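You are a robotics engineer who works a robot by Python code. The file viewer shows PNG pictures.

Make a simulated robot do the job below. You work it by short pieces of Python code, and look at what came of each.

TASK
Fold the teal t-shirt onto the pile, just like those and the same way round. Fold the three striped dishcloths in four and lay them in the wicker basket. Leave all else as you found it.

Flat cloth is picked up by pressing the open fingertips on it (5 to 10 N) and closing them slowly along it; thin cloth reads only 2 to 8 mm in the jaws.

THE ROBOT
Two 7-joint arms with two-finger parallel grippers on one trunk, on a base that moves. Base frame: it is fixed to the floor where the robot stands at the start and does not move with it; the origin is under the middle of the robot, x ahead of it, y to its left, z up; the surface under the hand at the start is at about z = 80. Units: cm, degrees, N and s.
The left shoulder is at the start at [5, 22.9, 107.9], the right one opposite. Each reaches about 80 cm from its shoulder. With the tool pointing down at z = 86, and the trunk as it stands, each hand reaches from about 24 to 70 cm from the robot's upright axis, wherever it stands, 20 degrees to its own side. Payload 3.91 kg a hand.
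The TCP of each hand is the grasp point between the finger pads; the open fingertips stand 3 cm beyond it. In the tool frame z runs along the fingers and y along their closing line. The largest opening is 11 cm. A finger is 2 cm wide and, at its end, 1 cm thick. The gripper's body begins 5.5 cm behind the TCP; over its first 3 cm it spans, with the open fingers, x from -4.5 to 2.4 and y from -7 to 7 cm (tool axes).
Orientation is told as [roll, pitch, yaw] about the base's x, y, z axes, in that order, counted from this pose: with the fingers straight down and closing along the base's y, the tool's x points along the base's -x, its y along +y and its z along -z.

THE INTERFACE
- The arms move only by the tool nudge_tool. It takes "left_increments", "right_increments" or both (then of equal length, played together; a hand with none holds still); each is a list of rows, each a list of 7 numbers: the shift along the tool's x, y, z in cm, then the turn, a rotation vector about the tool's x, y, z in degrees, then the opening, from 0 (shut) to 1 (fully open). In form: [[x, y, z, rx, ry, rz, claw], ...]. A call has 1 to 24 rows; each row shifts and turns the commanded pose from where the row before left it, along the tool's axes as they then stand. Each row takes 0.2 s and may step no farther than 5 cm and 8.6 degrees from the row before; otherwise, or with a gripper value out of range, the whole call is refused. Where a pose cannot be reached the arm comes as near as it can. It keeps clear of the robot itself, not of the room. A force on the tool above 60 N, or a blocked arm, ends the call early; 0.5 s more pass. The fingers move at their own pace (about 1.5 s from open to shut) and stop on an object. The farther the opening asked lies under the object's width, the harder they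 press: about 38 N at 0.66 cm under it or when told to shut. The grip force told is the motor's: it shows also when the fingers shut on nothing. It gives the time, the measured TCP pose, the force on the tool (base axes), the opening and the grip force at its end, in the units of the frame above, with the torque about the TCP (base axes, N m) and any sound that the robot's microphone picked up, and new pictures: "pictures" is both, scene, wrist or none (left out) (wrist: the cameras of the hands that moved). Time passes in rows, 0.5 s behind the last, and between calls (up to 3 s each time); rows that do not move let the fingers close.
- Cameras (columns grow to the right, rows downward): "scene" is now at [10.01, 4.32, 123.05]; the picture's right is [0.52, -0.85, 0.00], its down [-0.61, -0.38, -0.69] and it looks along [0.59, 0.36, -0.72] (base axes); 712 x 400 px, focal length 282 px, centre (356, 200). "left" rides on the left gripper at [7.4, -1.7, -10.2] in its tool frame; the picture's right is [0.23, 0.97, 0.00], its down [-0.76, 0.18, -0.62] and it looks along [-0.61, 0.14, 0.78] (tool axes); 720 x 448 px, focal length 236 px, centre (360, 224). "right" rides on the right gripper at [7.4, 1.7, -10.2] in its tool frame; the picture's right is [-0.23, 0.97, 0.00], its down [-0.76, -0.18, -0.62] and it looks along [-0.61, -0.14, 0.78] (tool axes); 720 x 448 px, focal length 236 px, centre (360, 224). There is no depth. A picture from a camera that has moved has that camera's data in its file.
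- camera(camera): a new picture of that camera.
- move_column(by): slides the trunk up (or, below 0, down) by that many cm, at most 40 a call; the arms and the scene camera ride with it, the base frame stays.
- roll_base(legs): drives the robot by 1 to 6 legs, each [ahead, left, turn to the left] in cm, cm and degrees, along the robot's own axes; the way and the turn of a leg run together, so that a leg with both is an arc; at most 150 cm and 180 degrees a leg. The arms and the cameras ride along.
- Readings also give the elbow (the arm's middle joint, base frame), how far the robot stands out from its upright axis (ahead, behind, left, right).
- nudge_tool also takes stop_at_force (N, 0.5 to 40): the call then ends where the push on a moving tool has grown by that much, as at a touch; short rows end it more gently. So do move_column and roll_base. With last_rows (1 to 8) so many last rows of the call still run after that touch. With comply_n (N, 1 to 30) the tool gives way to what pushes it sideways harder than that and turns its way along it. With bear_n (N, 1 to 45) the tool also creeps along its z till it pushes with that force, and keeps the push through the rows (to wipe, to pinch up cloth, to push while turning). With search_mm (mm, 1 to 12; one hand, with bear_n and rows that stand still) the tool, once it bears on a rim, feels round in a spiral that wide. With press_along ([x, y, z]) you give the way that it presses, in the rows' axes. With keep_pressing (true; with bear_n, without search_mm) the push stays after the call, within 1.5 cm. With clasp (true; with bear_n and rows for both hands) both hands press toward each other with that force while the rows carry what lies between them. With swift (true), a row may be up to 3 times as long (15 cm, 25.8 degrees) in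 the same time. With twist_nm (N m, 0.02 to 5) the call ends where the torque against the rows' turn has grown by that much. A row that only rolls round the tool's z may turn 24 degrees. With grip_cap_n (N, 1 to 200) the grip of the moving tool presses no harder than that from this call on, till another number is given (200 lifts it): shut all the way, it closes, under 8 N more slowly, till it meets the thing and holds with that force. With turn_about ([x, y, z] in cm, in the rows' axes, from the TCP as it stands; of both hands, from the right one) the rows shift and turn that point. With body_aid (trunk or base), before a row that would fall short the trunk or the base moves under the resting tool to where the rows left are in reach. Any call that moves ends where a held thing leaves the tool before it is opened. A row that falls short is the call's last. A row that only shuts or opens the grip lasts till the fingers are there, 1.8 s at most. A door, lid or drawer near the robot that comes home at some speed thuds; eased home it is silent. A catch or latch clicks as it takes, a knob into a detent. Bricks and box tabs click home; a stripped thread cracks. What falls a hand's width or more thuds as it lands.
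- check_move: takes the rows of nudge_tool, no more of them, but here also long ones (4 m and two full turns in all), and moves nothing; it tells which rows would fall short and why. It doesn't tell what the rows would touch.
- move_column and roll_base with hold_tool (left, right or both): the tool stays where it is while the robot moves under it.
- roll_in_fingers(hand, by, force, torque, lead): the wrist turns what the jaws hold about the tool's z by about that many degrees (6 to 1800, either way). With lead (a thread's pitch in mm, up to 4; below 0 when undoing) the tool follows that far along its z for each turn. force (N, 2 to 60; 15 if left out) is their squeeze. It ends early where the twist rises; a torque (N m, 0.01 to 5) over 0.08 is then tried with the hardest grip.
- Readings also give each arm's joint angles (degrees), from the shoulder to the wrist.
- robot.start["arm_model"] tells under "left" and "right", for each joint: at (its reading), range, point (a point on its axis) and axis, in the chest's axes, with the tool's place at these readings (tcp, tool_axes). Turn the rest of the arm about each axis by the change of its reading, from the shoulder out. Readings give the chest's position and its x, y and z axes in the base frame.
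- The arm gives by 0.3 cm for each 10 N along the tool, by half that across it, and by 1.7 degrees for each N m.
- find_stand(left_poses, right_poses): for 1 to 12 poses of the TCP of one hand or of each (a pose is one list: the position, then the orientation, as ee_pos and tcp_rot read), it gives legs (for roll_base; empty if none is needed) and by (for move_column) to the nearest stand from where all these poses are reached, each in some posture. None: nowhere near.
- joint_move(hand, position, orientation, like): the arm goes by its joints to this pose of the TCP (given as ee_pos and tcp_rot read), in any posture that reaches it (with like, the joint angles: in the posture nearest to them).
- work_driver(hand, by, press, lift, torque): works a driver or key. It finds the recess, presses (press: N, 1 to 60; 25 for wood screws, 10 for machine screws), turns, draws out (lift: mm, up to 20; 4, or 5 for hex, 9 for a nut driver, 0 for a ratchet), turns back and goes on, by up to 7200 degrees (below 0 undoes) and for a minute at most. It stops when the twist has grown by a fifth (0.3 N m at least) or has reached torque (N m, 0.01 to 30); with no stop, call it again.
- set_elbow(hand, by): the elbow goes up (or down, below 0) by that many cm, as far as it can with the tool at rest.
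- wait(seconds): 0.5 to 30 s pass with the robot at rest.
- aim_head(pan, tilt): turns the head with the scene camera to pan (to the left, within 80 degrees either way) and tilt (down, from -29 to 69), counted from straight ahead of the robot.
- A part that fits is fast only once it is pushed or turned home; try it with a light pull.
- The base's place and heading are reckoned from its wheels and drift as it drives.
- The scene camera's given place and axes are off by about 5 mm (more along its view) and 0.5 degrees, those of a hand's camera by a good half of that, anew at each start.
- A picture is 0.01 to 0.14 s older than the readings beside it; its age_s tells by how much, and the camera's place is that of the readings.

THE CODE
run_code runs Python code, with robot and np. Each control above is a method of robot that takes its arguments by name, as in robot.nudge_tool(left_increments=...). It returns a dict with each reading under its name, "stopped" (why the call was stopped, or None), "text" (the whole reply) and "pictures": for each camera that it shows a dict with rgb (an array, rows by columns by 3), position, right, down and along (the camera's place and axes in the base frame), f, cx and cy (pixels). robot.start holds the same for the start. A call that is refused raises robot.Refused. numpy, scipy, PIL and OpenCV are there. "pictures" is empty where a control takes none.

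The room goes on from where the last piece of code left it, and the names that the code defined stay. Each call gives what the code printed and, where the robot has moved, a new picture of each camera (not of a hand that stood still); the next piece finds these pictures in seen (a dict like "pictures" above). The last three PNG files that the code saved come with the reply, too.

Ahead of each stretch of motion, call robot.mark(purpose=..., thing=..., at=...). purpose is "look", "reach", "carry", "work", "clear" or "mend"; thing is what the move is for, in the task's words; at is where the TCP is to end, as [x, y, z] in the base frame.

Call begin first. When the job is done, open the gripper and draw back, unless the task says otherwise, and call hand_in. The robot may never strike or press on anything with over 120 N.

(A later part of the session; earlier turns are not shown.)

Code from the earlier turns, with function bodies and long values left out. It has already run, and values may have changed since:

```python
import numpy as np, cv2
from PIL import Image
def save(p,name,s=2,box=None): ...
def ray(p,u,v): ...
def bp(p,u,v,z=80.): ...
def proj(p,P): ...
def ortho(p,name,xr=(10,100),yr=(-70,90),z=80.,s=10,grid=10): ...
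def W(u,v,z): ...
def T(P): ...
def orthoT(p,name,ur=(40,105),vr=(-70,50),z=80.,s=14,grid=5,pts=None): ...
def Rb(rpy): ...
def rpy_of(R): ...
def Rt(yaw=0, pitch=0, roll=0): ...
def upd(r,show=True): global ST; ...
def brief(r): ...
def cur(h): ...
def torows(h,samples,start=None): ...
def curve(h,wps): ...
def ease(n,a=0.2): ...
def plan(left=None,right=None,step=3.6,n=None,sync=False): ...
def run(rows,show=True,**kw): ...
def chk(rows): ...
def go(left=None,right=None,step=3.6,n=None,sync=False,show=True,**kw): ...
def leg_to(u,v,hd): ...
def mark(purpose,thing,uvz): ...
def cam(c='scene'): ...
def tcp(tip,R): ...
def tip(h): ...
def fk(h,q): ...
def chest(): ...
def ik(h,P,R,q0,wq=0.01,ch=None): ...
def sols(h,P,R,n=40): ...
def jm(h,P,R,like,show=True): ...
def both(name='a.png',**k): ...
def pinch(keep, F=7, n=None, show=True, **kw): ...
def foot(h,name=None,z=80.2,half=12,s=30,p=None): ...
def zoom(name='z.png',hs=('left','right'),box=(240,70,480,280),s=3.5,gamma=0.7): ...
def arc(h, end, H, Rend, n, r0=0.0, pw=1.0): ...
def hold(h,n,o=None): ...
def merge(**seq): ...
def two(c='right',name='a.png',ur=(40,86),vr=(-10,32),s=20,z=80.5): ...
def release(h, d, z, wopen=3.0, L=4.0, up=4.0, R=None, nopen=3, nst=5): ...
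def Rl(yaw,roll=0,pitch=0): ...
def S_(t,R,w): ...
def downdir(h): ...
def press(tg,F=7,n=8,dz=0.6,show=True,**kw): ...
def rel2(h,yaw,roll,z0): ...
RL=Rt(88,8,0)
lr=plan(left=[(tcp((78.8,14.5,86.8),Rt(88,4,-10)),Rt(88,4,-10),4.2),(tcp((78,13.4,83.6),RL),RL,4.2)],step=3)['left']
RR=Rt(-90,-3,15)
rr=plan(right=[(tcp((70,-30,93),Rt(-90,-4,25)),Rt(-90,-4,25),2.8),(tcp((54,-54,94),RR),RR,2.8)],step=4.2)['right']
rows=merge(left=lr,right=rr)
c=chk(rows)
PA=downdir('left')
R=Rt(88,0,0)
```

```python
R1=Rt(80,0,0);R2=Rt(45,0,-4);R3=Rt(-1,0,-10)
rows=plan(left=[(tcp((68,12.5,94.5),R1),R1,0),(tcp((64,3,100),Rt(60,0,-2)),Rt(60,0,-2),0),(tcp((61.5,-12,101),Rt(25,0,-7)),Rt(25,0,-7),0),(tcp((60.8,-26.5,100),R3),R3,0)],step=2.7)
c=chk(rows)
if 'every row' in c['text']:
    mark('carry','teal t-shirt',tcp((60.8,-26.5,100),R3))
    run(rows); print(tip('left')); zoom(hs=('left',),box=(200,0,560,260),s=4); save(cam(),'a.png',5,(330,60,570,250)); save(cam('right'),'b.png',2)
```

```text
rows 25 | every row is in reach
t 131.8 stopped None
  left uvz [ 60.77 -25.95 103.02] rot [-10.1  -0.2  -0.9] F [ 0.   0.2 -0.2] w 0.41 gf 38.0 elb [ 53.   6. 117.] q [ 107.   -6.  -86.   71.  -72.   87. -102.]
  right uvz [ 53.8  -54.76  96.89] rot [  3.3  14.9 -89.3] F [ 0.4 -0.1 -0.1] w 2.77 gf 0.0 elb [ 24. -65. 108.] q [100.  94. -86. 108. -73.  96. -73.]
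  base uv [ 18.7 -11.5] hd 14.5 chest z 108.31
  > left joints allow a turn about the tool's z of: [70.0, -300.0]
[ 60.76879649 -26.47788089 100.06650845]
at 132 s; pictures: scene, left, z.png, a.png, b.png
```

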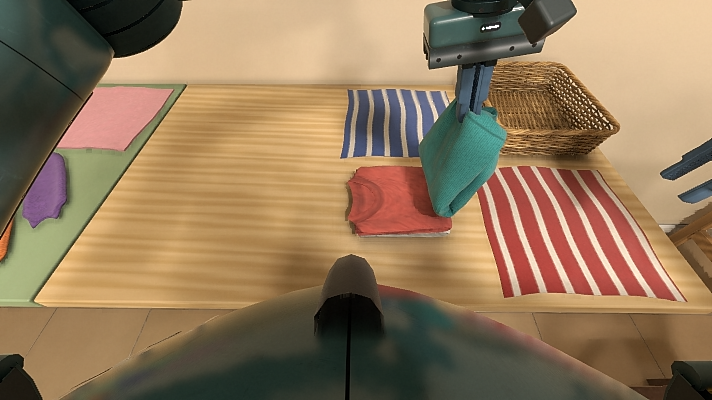

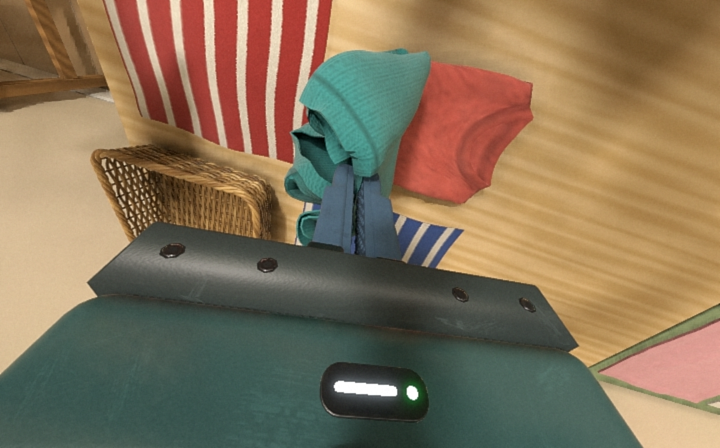

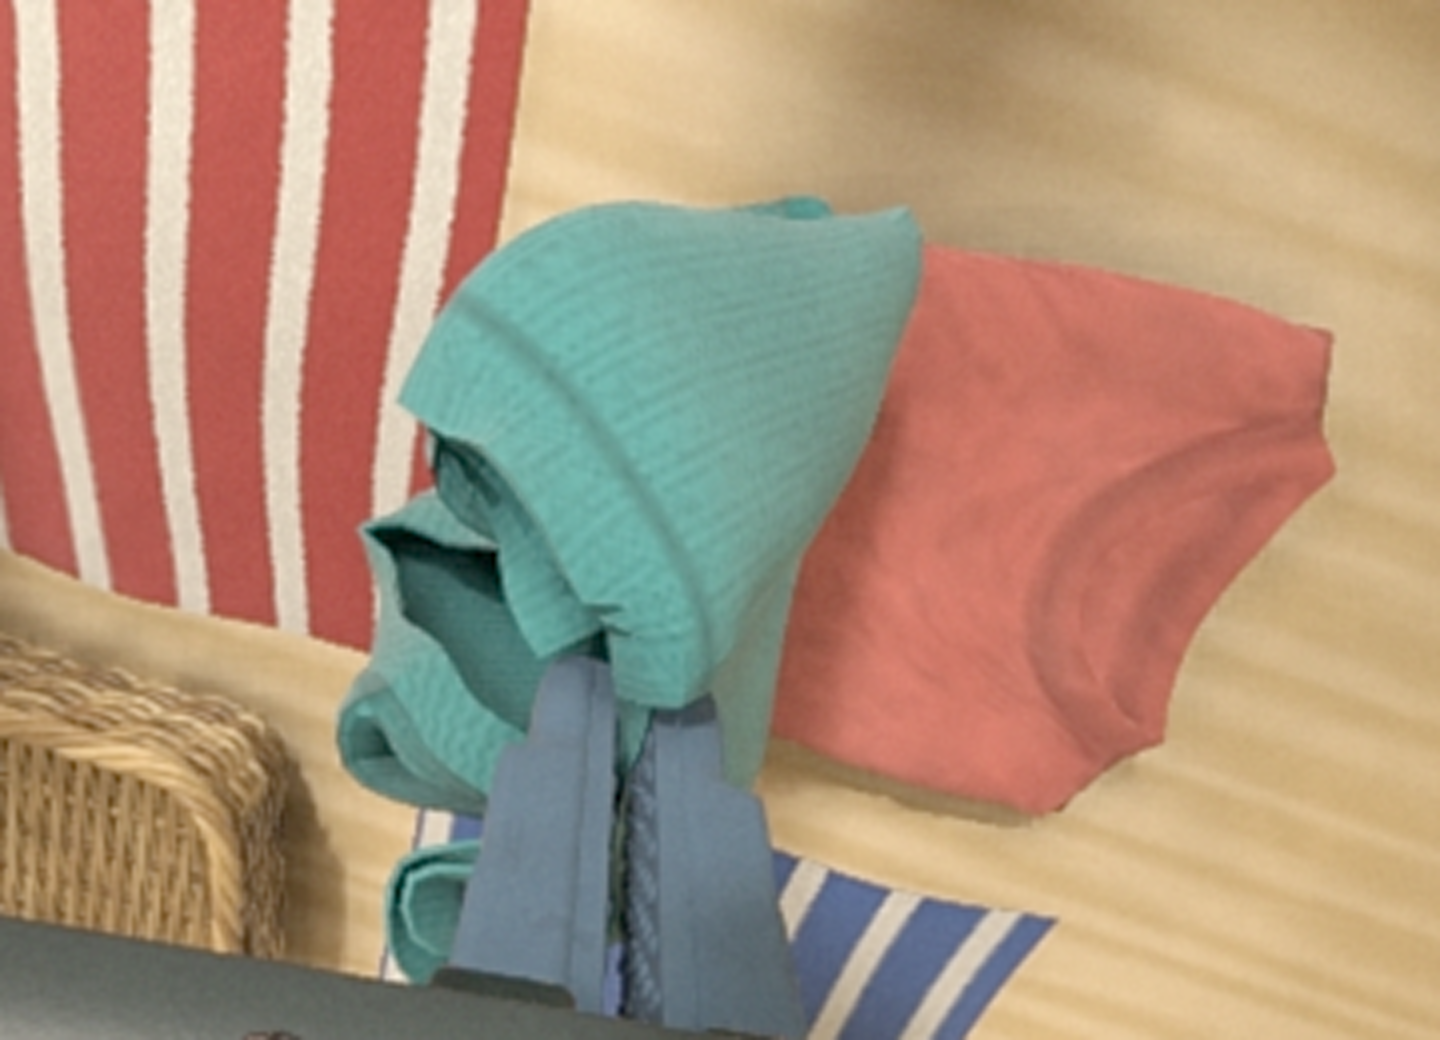

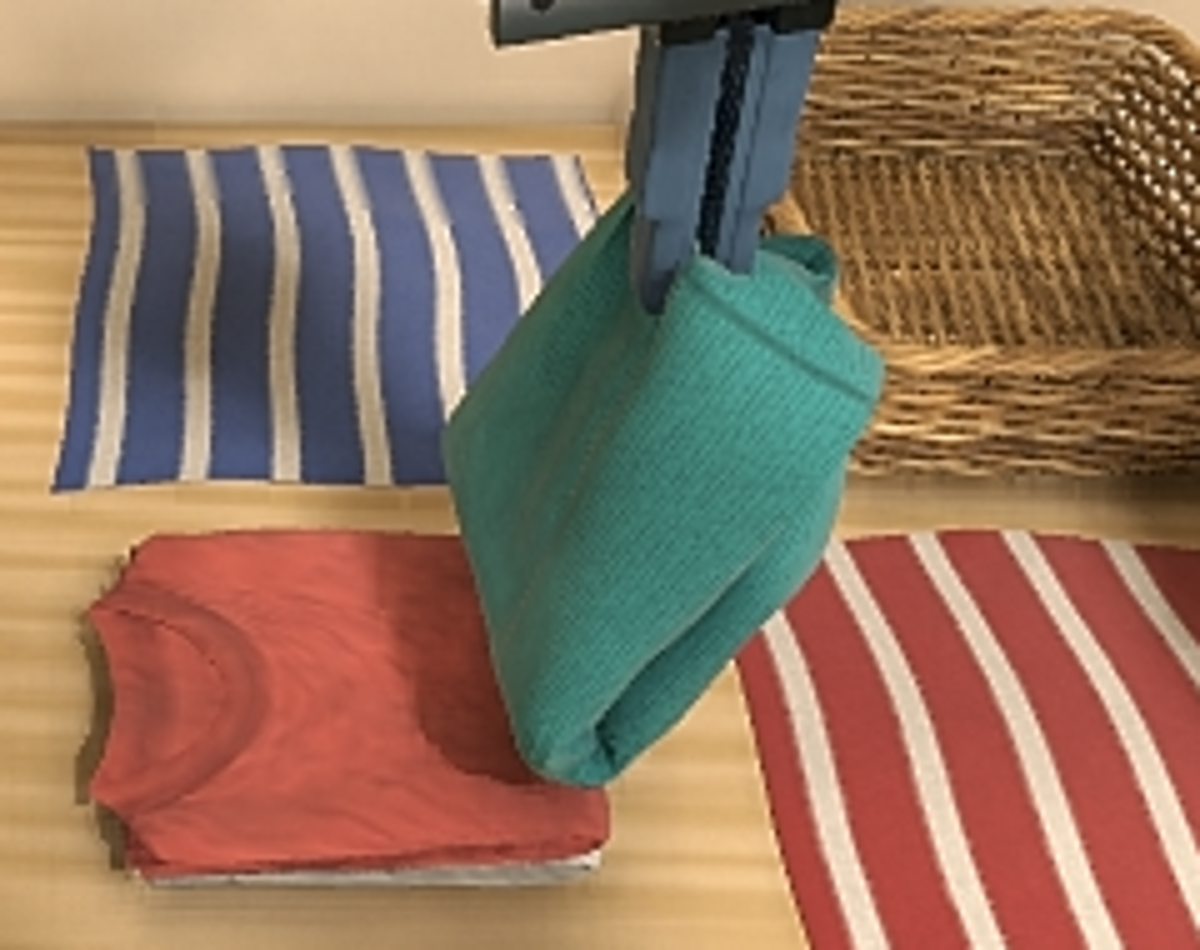

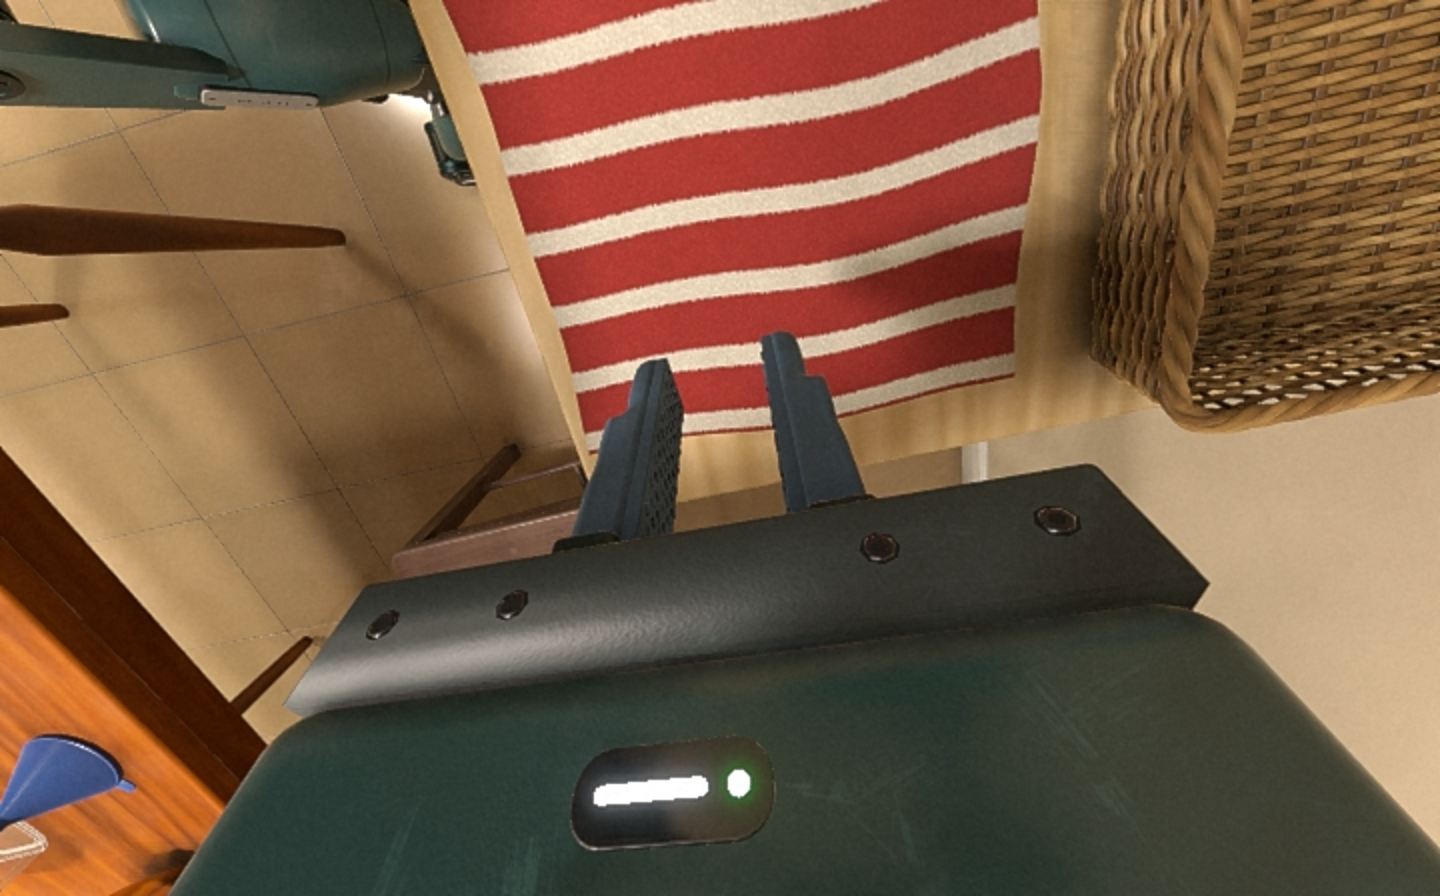

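```python
S=cam(); Lc=cam('left')
def tri(p1,q1,p2,q2):
    a,b=np.array(p1['position']),np.array(p2['position']); d,e=ray(p1,*q1),ray(p2,*q2)
    s=np.linalg.lstsq(np.stack([d,-e],1),b-a,rcond=None)[0]; A,B=a+s[0]*d,b+s[1]*e
    return np.round(T((A+B)/2),1),round(float(np.linalg.norm(A-B)),2)
for z in(85.5,86.5): print(z,np.round(T(bp(S,444,216,z)),1),np.round(T(bp(S,435,209,z+1)),1),np.round(T(bp(S,419.5,147,z+1)),1),np.round(T(bp(Lc,428,54,z+1)),1),np.round(T(bp(Lc,389,195,z+1)),1))
print('near corner',tri(S,(435,208),Lc,(428,54)),'far',tri(S,(419.5,147),Lc,(389,194)))
print('collar tips',tri(S,(348,218.5),Lc,(533.5,117)),tri(S,(348,182),Lc,(491,186)))
print('tip px',proj(S,W(*tip('left'))))
```

```text
85.5 [ 55.4 -25.5  85.5] [ 56.  -23.9  86.5] [ 70.7 -23.5  86.5] [ 53.3 -24.2  86.5] [ 68.2 -23.4  86.5]
86.5 [ 54.7 -25.1  86.5] [ 55.3 -23.6  87.5] [ 69.5 -23.1  87.5] [ 53.3 -24.2  87.5] [ 67.7 -23.5  87.5]
near corner (array([ 53.7, -23.6,  89.3]), 1.55) far (array([ 67.2, -23.1,  88.9]), 1.35)
collar tips (array([ 56.4, -10.3,  82.6]), 0.88) (array([ 65.4, -10. ,  82. ]), 0.61)
tip px [471.08455614 118.63466797]
at 132 s; pictures: none, as the robot has not moved
```

```python
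def wp(t,R,w=0): return (tcp(t,R),R,w)
rows=plan(left=[wp((60.8,-28.2,98.2),Rt(-1,0,-13)),wp((60.8,-28.2,96.6),Rt(-1,0,-16)),wp((60.8,-25.2,95.2),Rt(-1,0,-22)),wp((60.8,-21.2,92.8),Rt(-1,0,-30))],n=12)
c=chk(rows)
if 'every row' in c['text']:
    mark('carry','teal t-shirt',tcp((60.8,-14.2,85.6),Rt(-1,0,-42)))
    run(rows); print(tip('left')); save(cam(),'a.png',6,(330,100,500,250)); zoom(hs=('left',),box=(200,0,560,260),s=3)
```

```text
rows 12 | every row is in reach
t 135.0 stopped None
  left uvz [ 60.76 -19.67  95.44] rot [-29.9  -0.5  -0.9] F [ 0.1 -0.1  0.2] w 0.41 gf 38.0 elb [ 54.  19. 110.] q [  93.   18.  -87.   98.  -82.   64. -102.]
  right uvz [ 53.79 -54.76  96.9 ] rot [  3.3  14.9 -89.3] F [ 0.4  0.  -0.2] w 2.77 gf 0.0 elb [ 24. -65. 108.] q [100.  94. -86. 108. -73.  96. -73.]
  base uv [ 18.7 -11.5] hd 14.5 chest z 108.31
  > left joints allow a turn about the tool's z of: [70.0, -340.0]
[ 60.7547061  -21.16807741  92.83940878]
at 135 s; pictures: scene, left, a.png, z.png
```

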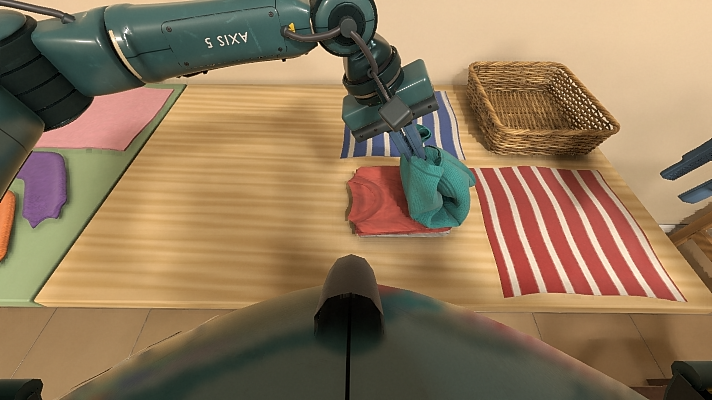

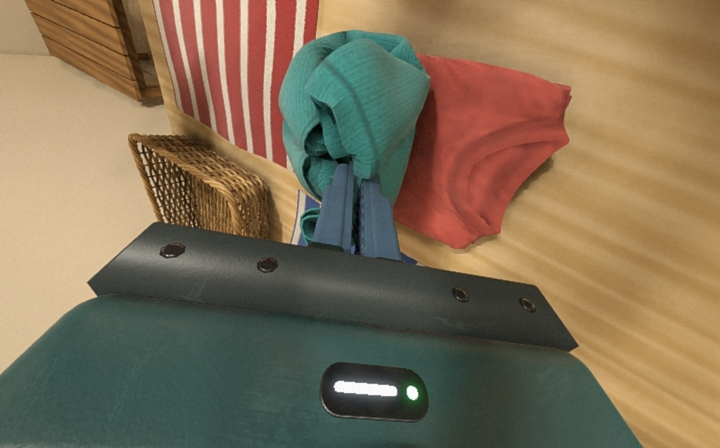

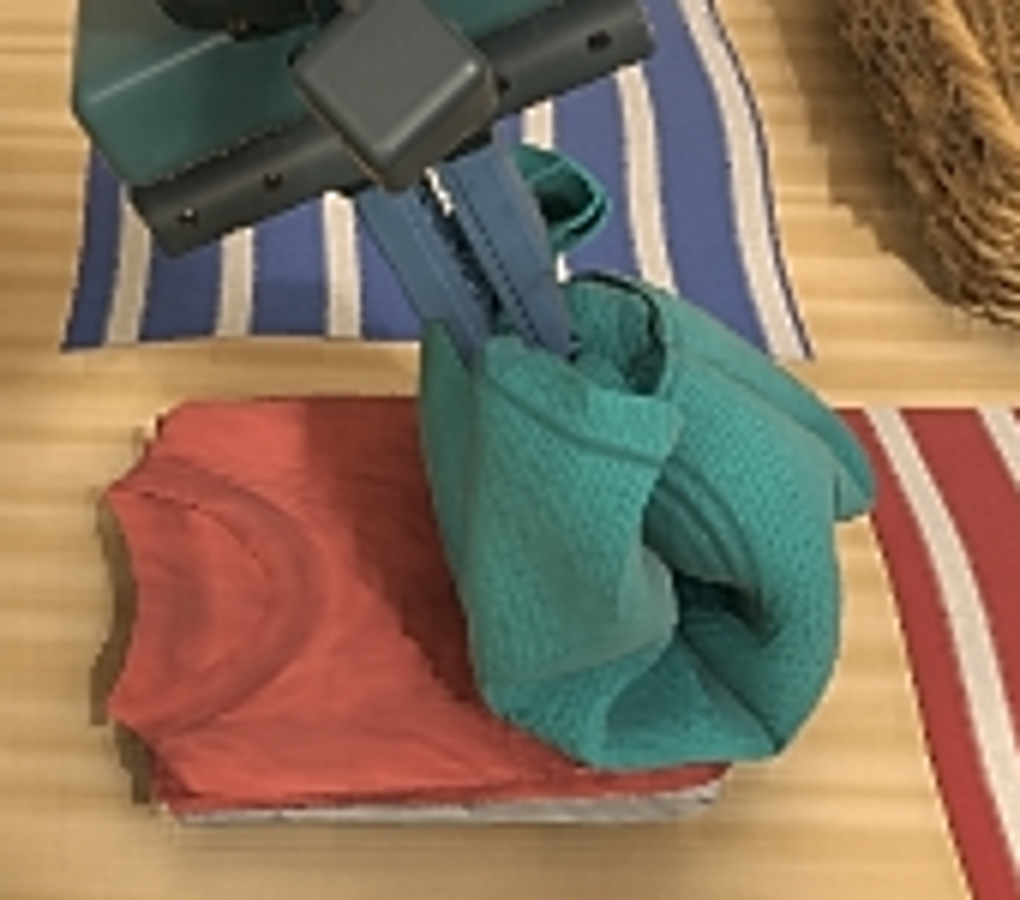

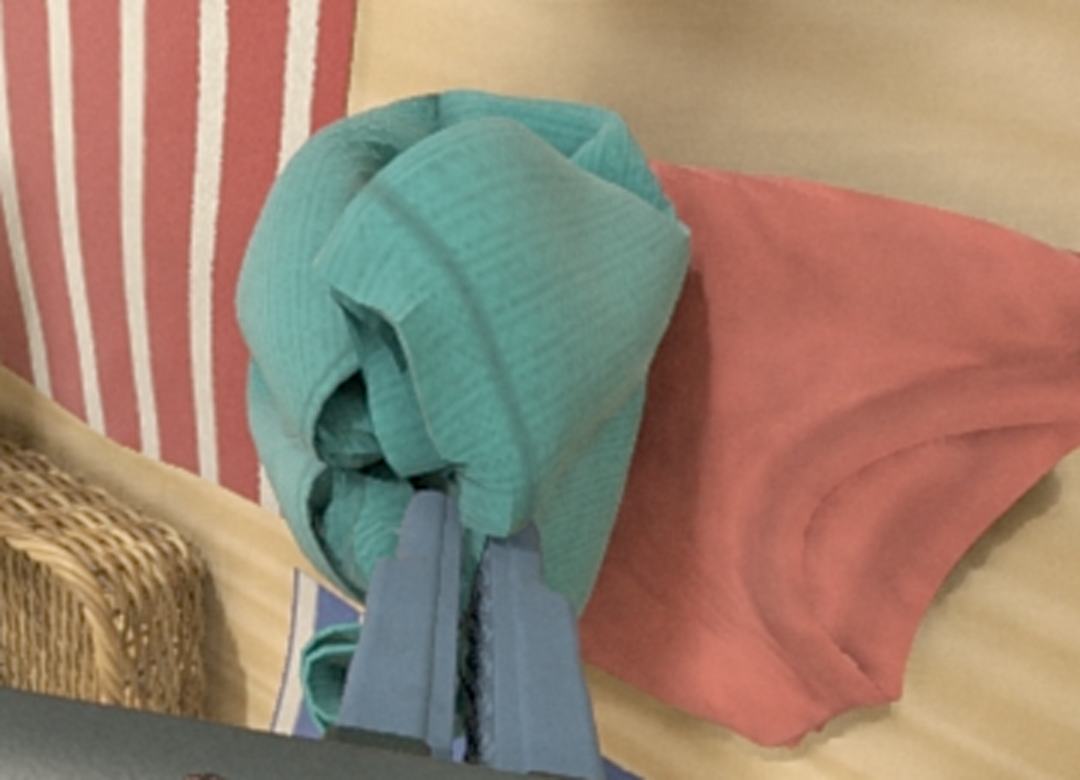

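```python
rows=plan(left=[wp((60.8,-17.6,91.6),Rt(-1,0,-36)),wp((60.8,-15.2,88.8),Rt(-1,0,-41)),wp((60.8,-14.2,86.6),Rt(-1,0,-43))],n=10)
c=chk(rows)
if 'every row' in c['text']:
    run(rows); print(tip('left')); save(cam(),'a.png',7,(320,120,490,250)); zoom(hs=('left',),box=(180,0,560,260),s=3.5)
```

```text
rows 10 | every row is in reach
t 137.5 stopped None
  left uvz [ 60.95 -12.15  88.73] rot [-42.8  -0.6  -0.7] F [-0.2  0.4  0.2] w 0.41 gf 38.4 elb [ 49.  28. 103.] q [  79.   37.  -87.  108.  -82.   50. -116.]
  right uvz [ 53.8  -54.76  96.9 ] rot [  3.3  14.9 -89.3] F [ 0.2  0.  -0.3] w 2.77 gf 0.1 elb [ 24. -65. 108.] q [100.  94. -86. 108. -73.  96. -73.]
  base uv [ 18.7 -11.5] hd 14.5 chest z 108.22
  > left joints allow a turn about the tool's z of: [50.0, -360.0]
[ 60.95019396 -14.18488933  86.5289311 ]
at 138 s; pictures: scene, left, a.png, z.png
```

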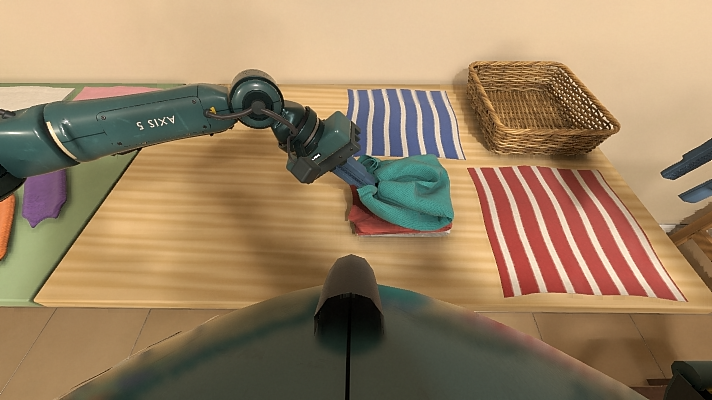

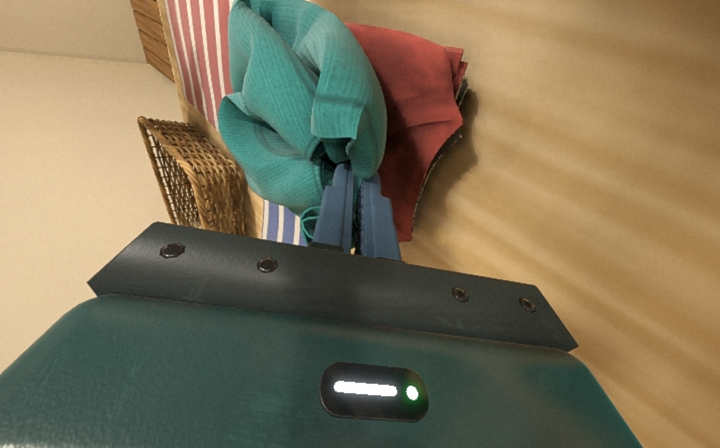

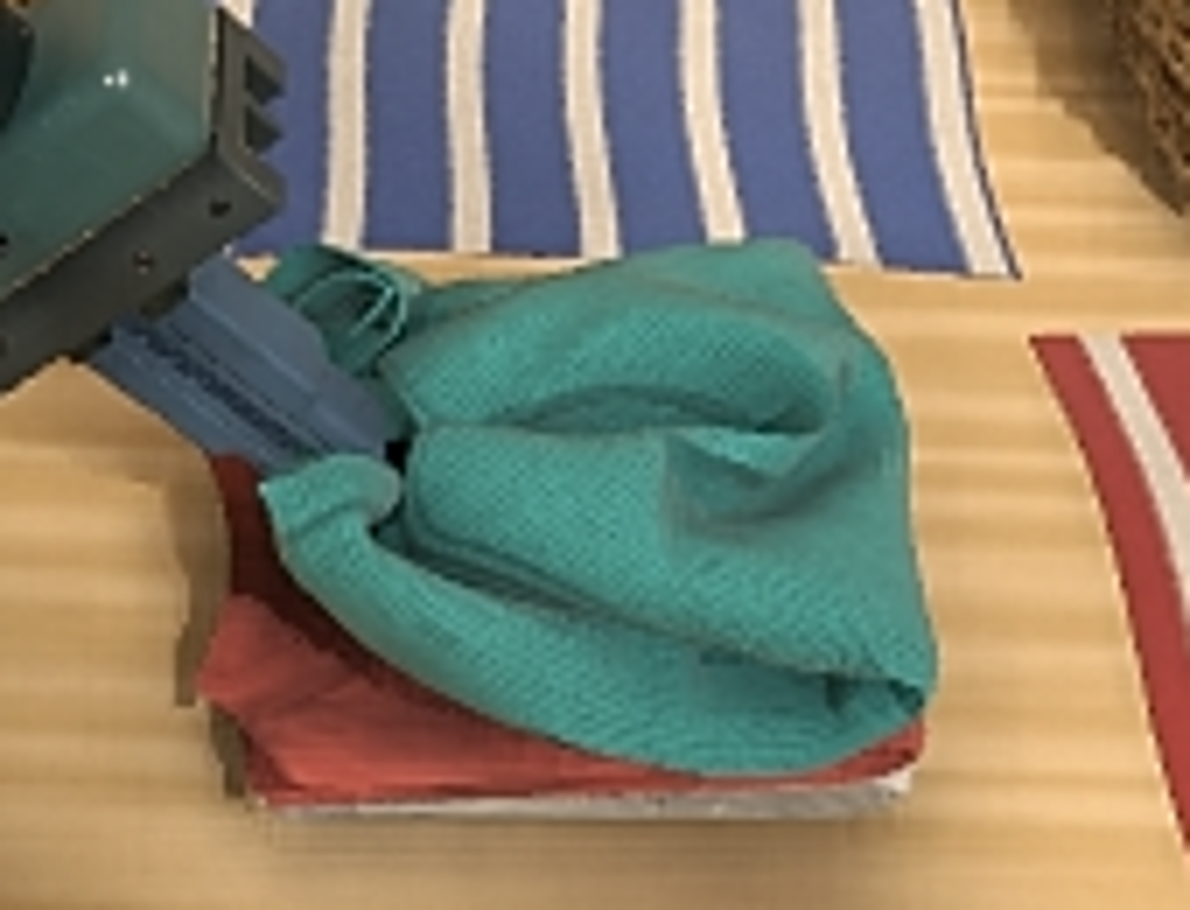

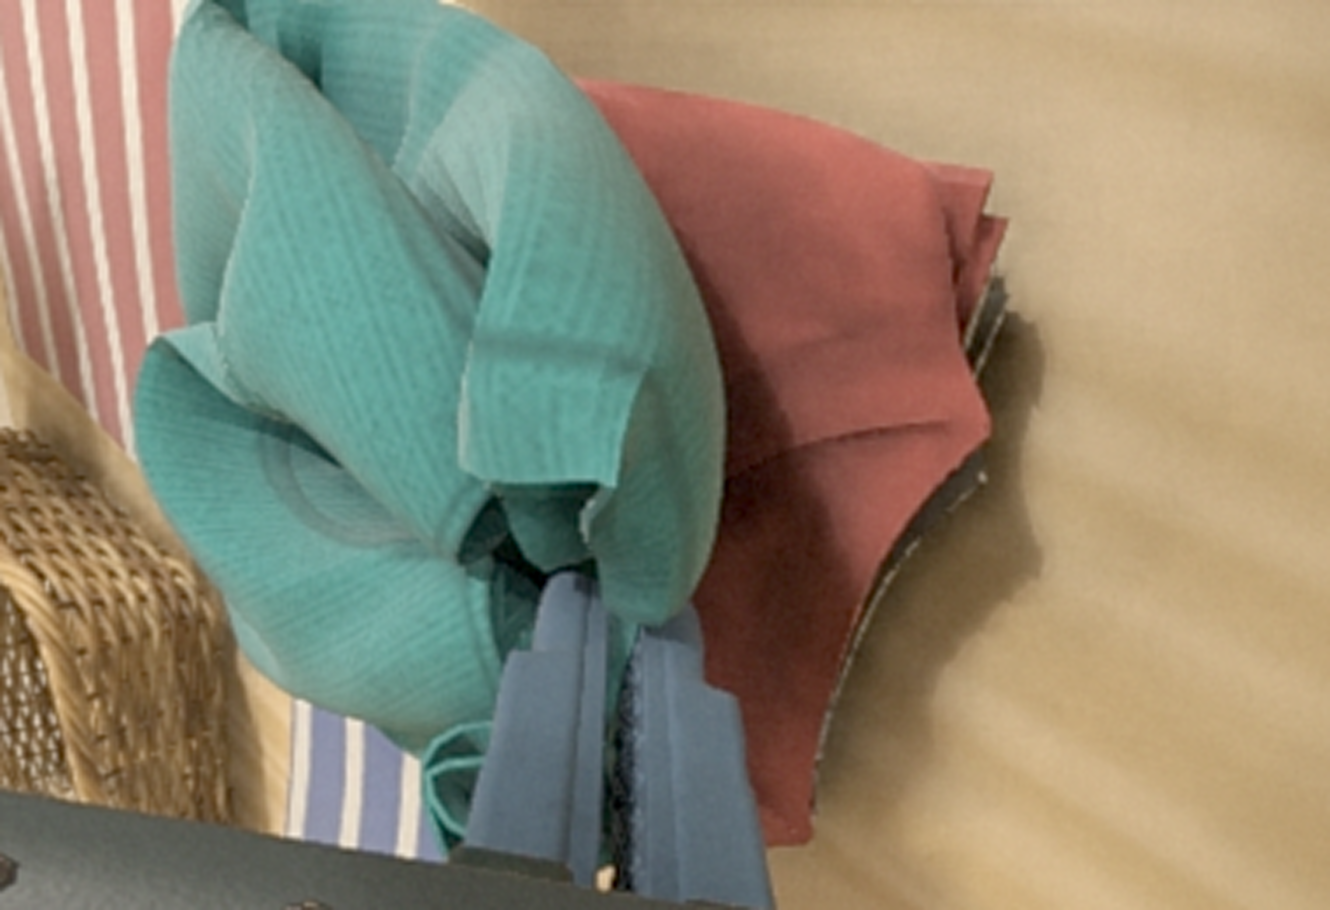

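```python
R=Rt(-1,0,-43)
sm=[S_((60.9,-14.0,86.0),R,0),S_((60.9,-13.8,85.4),R,0),S_((60.9,-13.7,85.2),R,0.9),S_((60.9,-13.4,85.3),R,1.8),S_((60.9,-12.8,85.4),R,2.7),S_((60.9,-11.8,85.4),R,3),S_((60.9,-10.5,85.4),R,3),S_((60.9,-9,85.5),R,3),S_((60.9,-7.5,85.9),R,3),S_((60.9,-6,87),Rt(2,0,-38),3),S_((60.9,-5,89),Rt(7,0,-32),3),S_((60.9,-4.6,91),Rt(12,0,-26),3)]
rows={'left':torows('left',sm)}
c=chk(rows)
if 'every row' in c['text']:
    mark('clear','teal t-shirt',tcp((60.9,-4.6,91),Rt(12,0,-26)))
    run(rows); print(tip('left')); save(cam(),'a.png',7,(320,120,490,250)); zoom(hs=('left',),box=(60,20,440,280),s=3.5)
```

```text
rows 12 | every row is in reach
t 140.6 stopped None
  left uvz [60.83 -3.25 93.72] rot [-25.5   5.2  10.7] F [0.  0.  0.4] w 2.96 gf 0.1 elb [ 47.  32. 109.] q [  91.   44.  -87.  111.  -77.   70. -103.]
  right uvz [ 53.8  -54.75  96.89] rot [  3.3  14.9 -89.3] F [ 0.   0.  -0.6] w 2.77 gf 0.0 elb [ 24. -65. 108.] q [100.  94. -86. 108. -73.  96. -73.]
  base uv [ 18.7 -11.5] hd 14.6 chest z 108.26
  > left joints allow a turn about the tool's z of: [70.0, -310.0]
[60.82865523 -4.56737173 91.02338819]
at 141 s; pictures: scene, left, a.png, z.png
```

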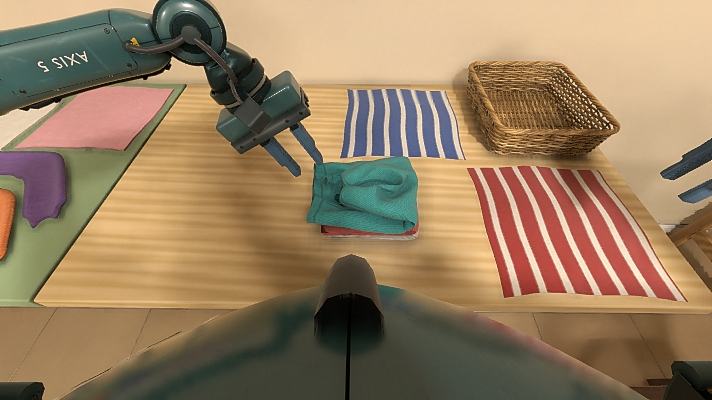

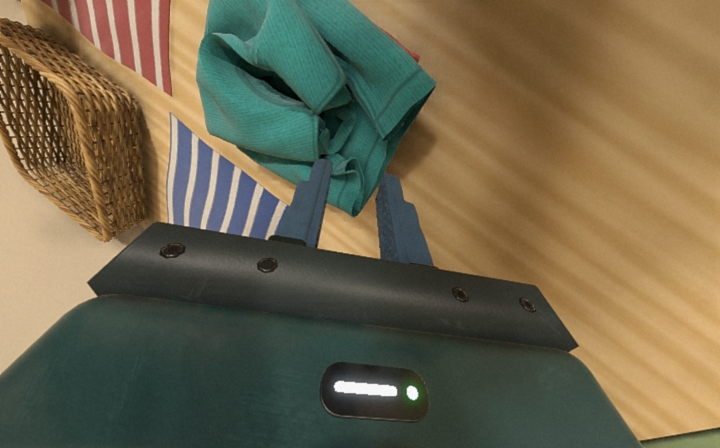

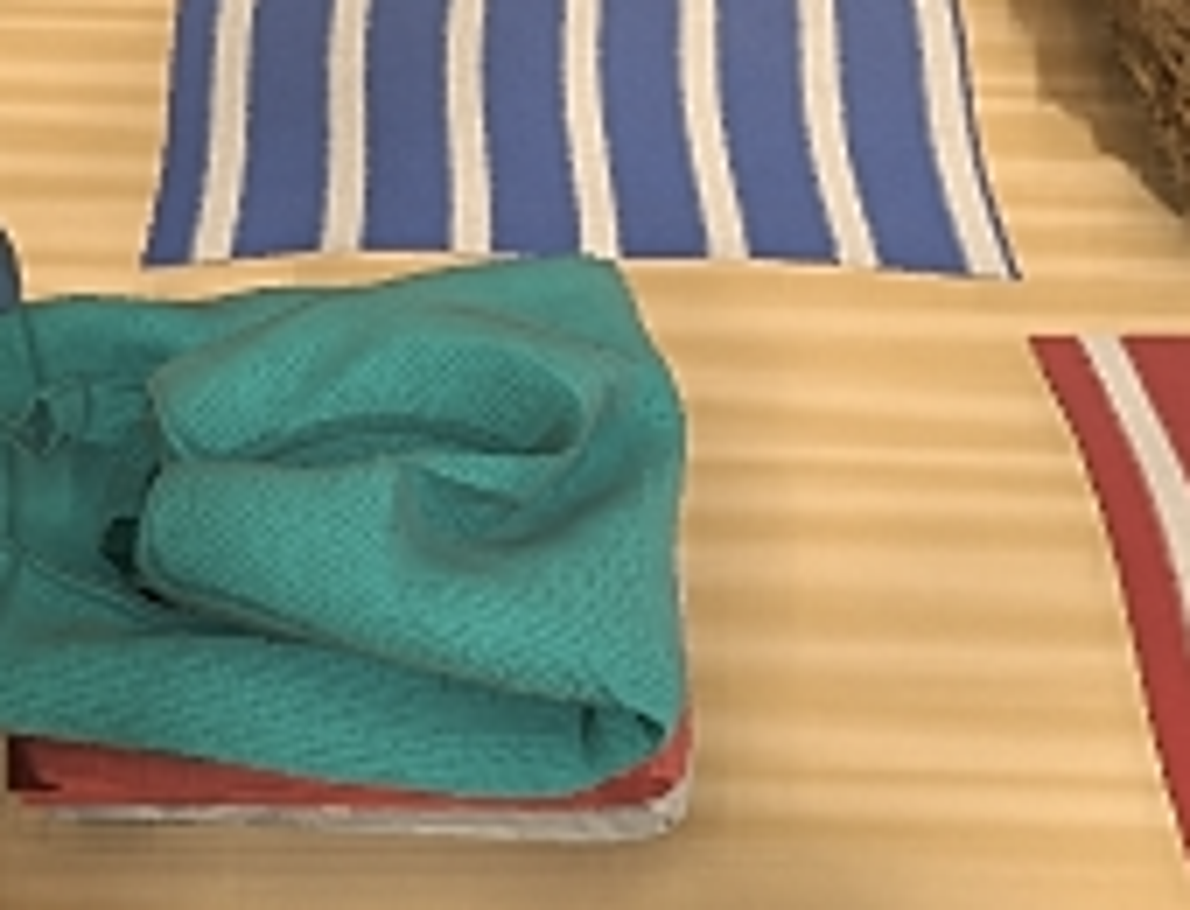

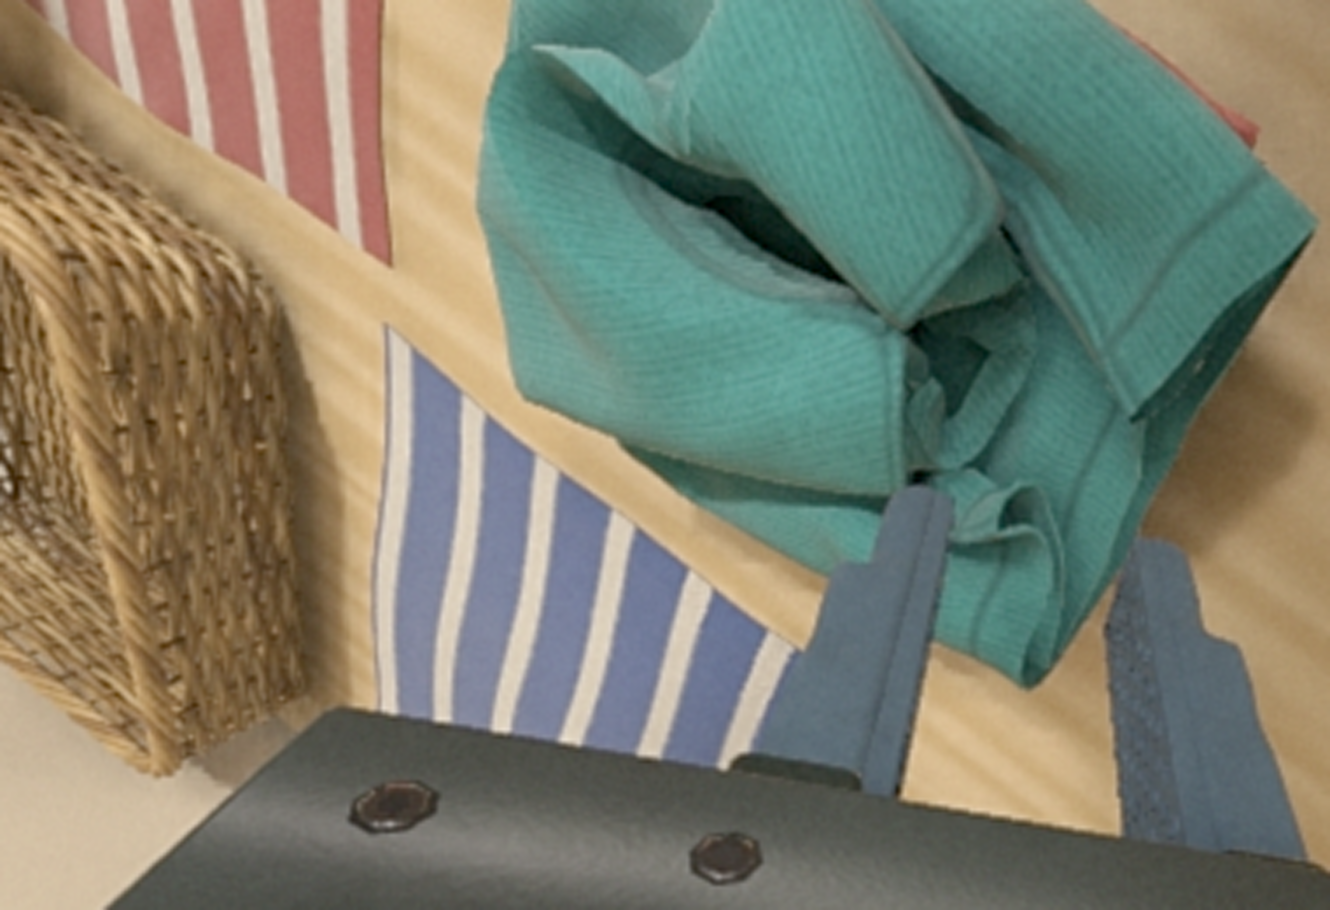

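```python
S=cam(); save(S,'a.png',11,(295,145,435,245)); orthoT(S,'b.png',ur=(48,78),vr=(-32,4),s=36,z=84,grid=2)
Lc=cam('left'); save(Lc,'c.png',5.5,(185,0,455,225))
print('tips meet',tri(S,(343,186),Lc,(317,113)))
print('near hem corner',tri(S,(307,222),Lc,(436,84)),'far hem corner',tri(S,(315,164),Lc,(355,216)))
```

```text
tips meet (array([58.5, -9.5, 89.5]), 0.72)
near hem corner (array([53.9, -4.1, 86.1]), 0.73) far hem corner (array([64.6, -4.3, 88. ]), 0.37)
at 141 s; pictures: a.png, b.png, c.png
```

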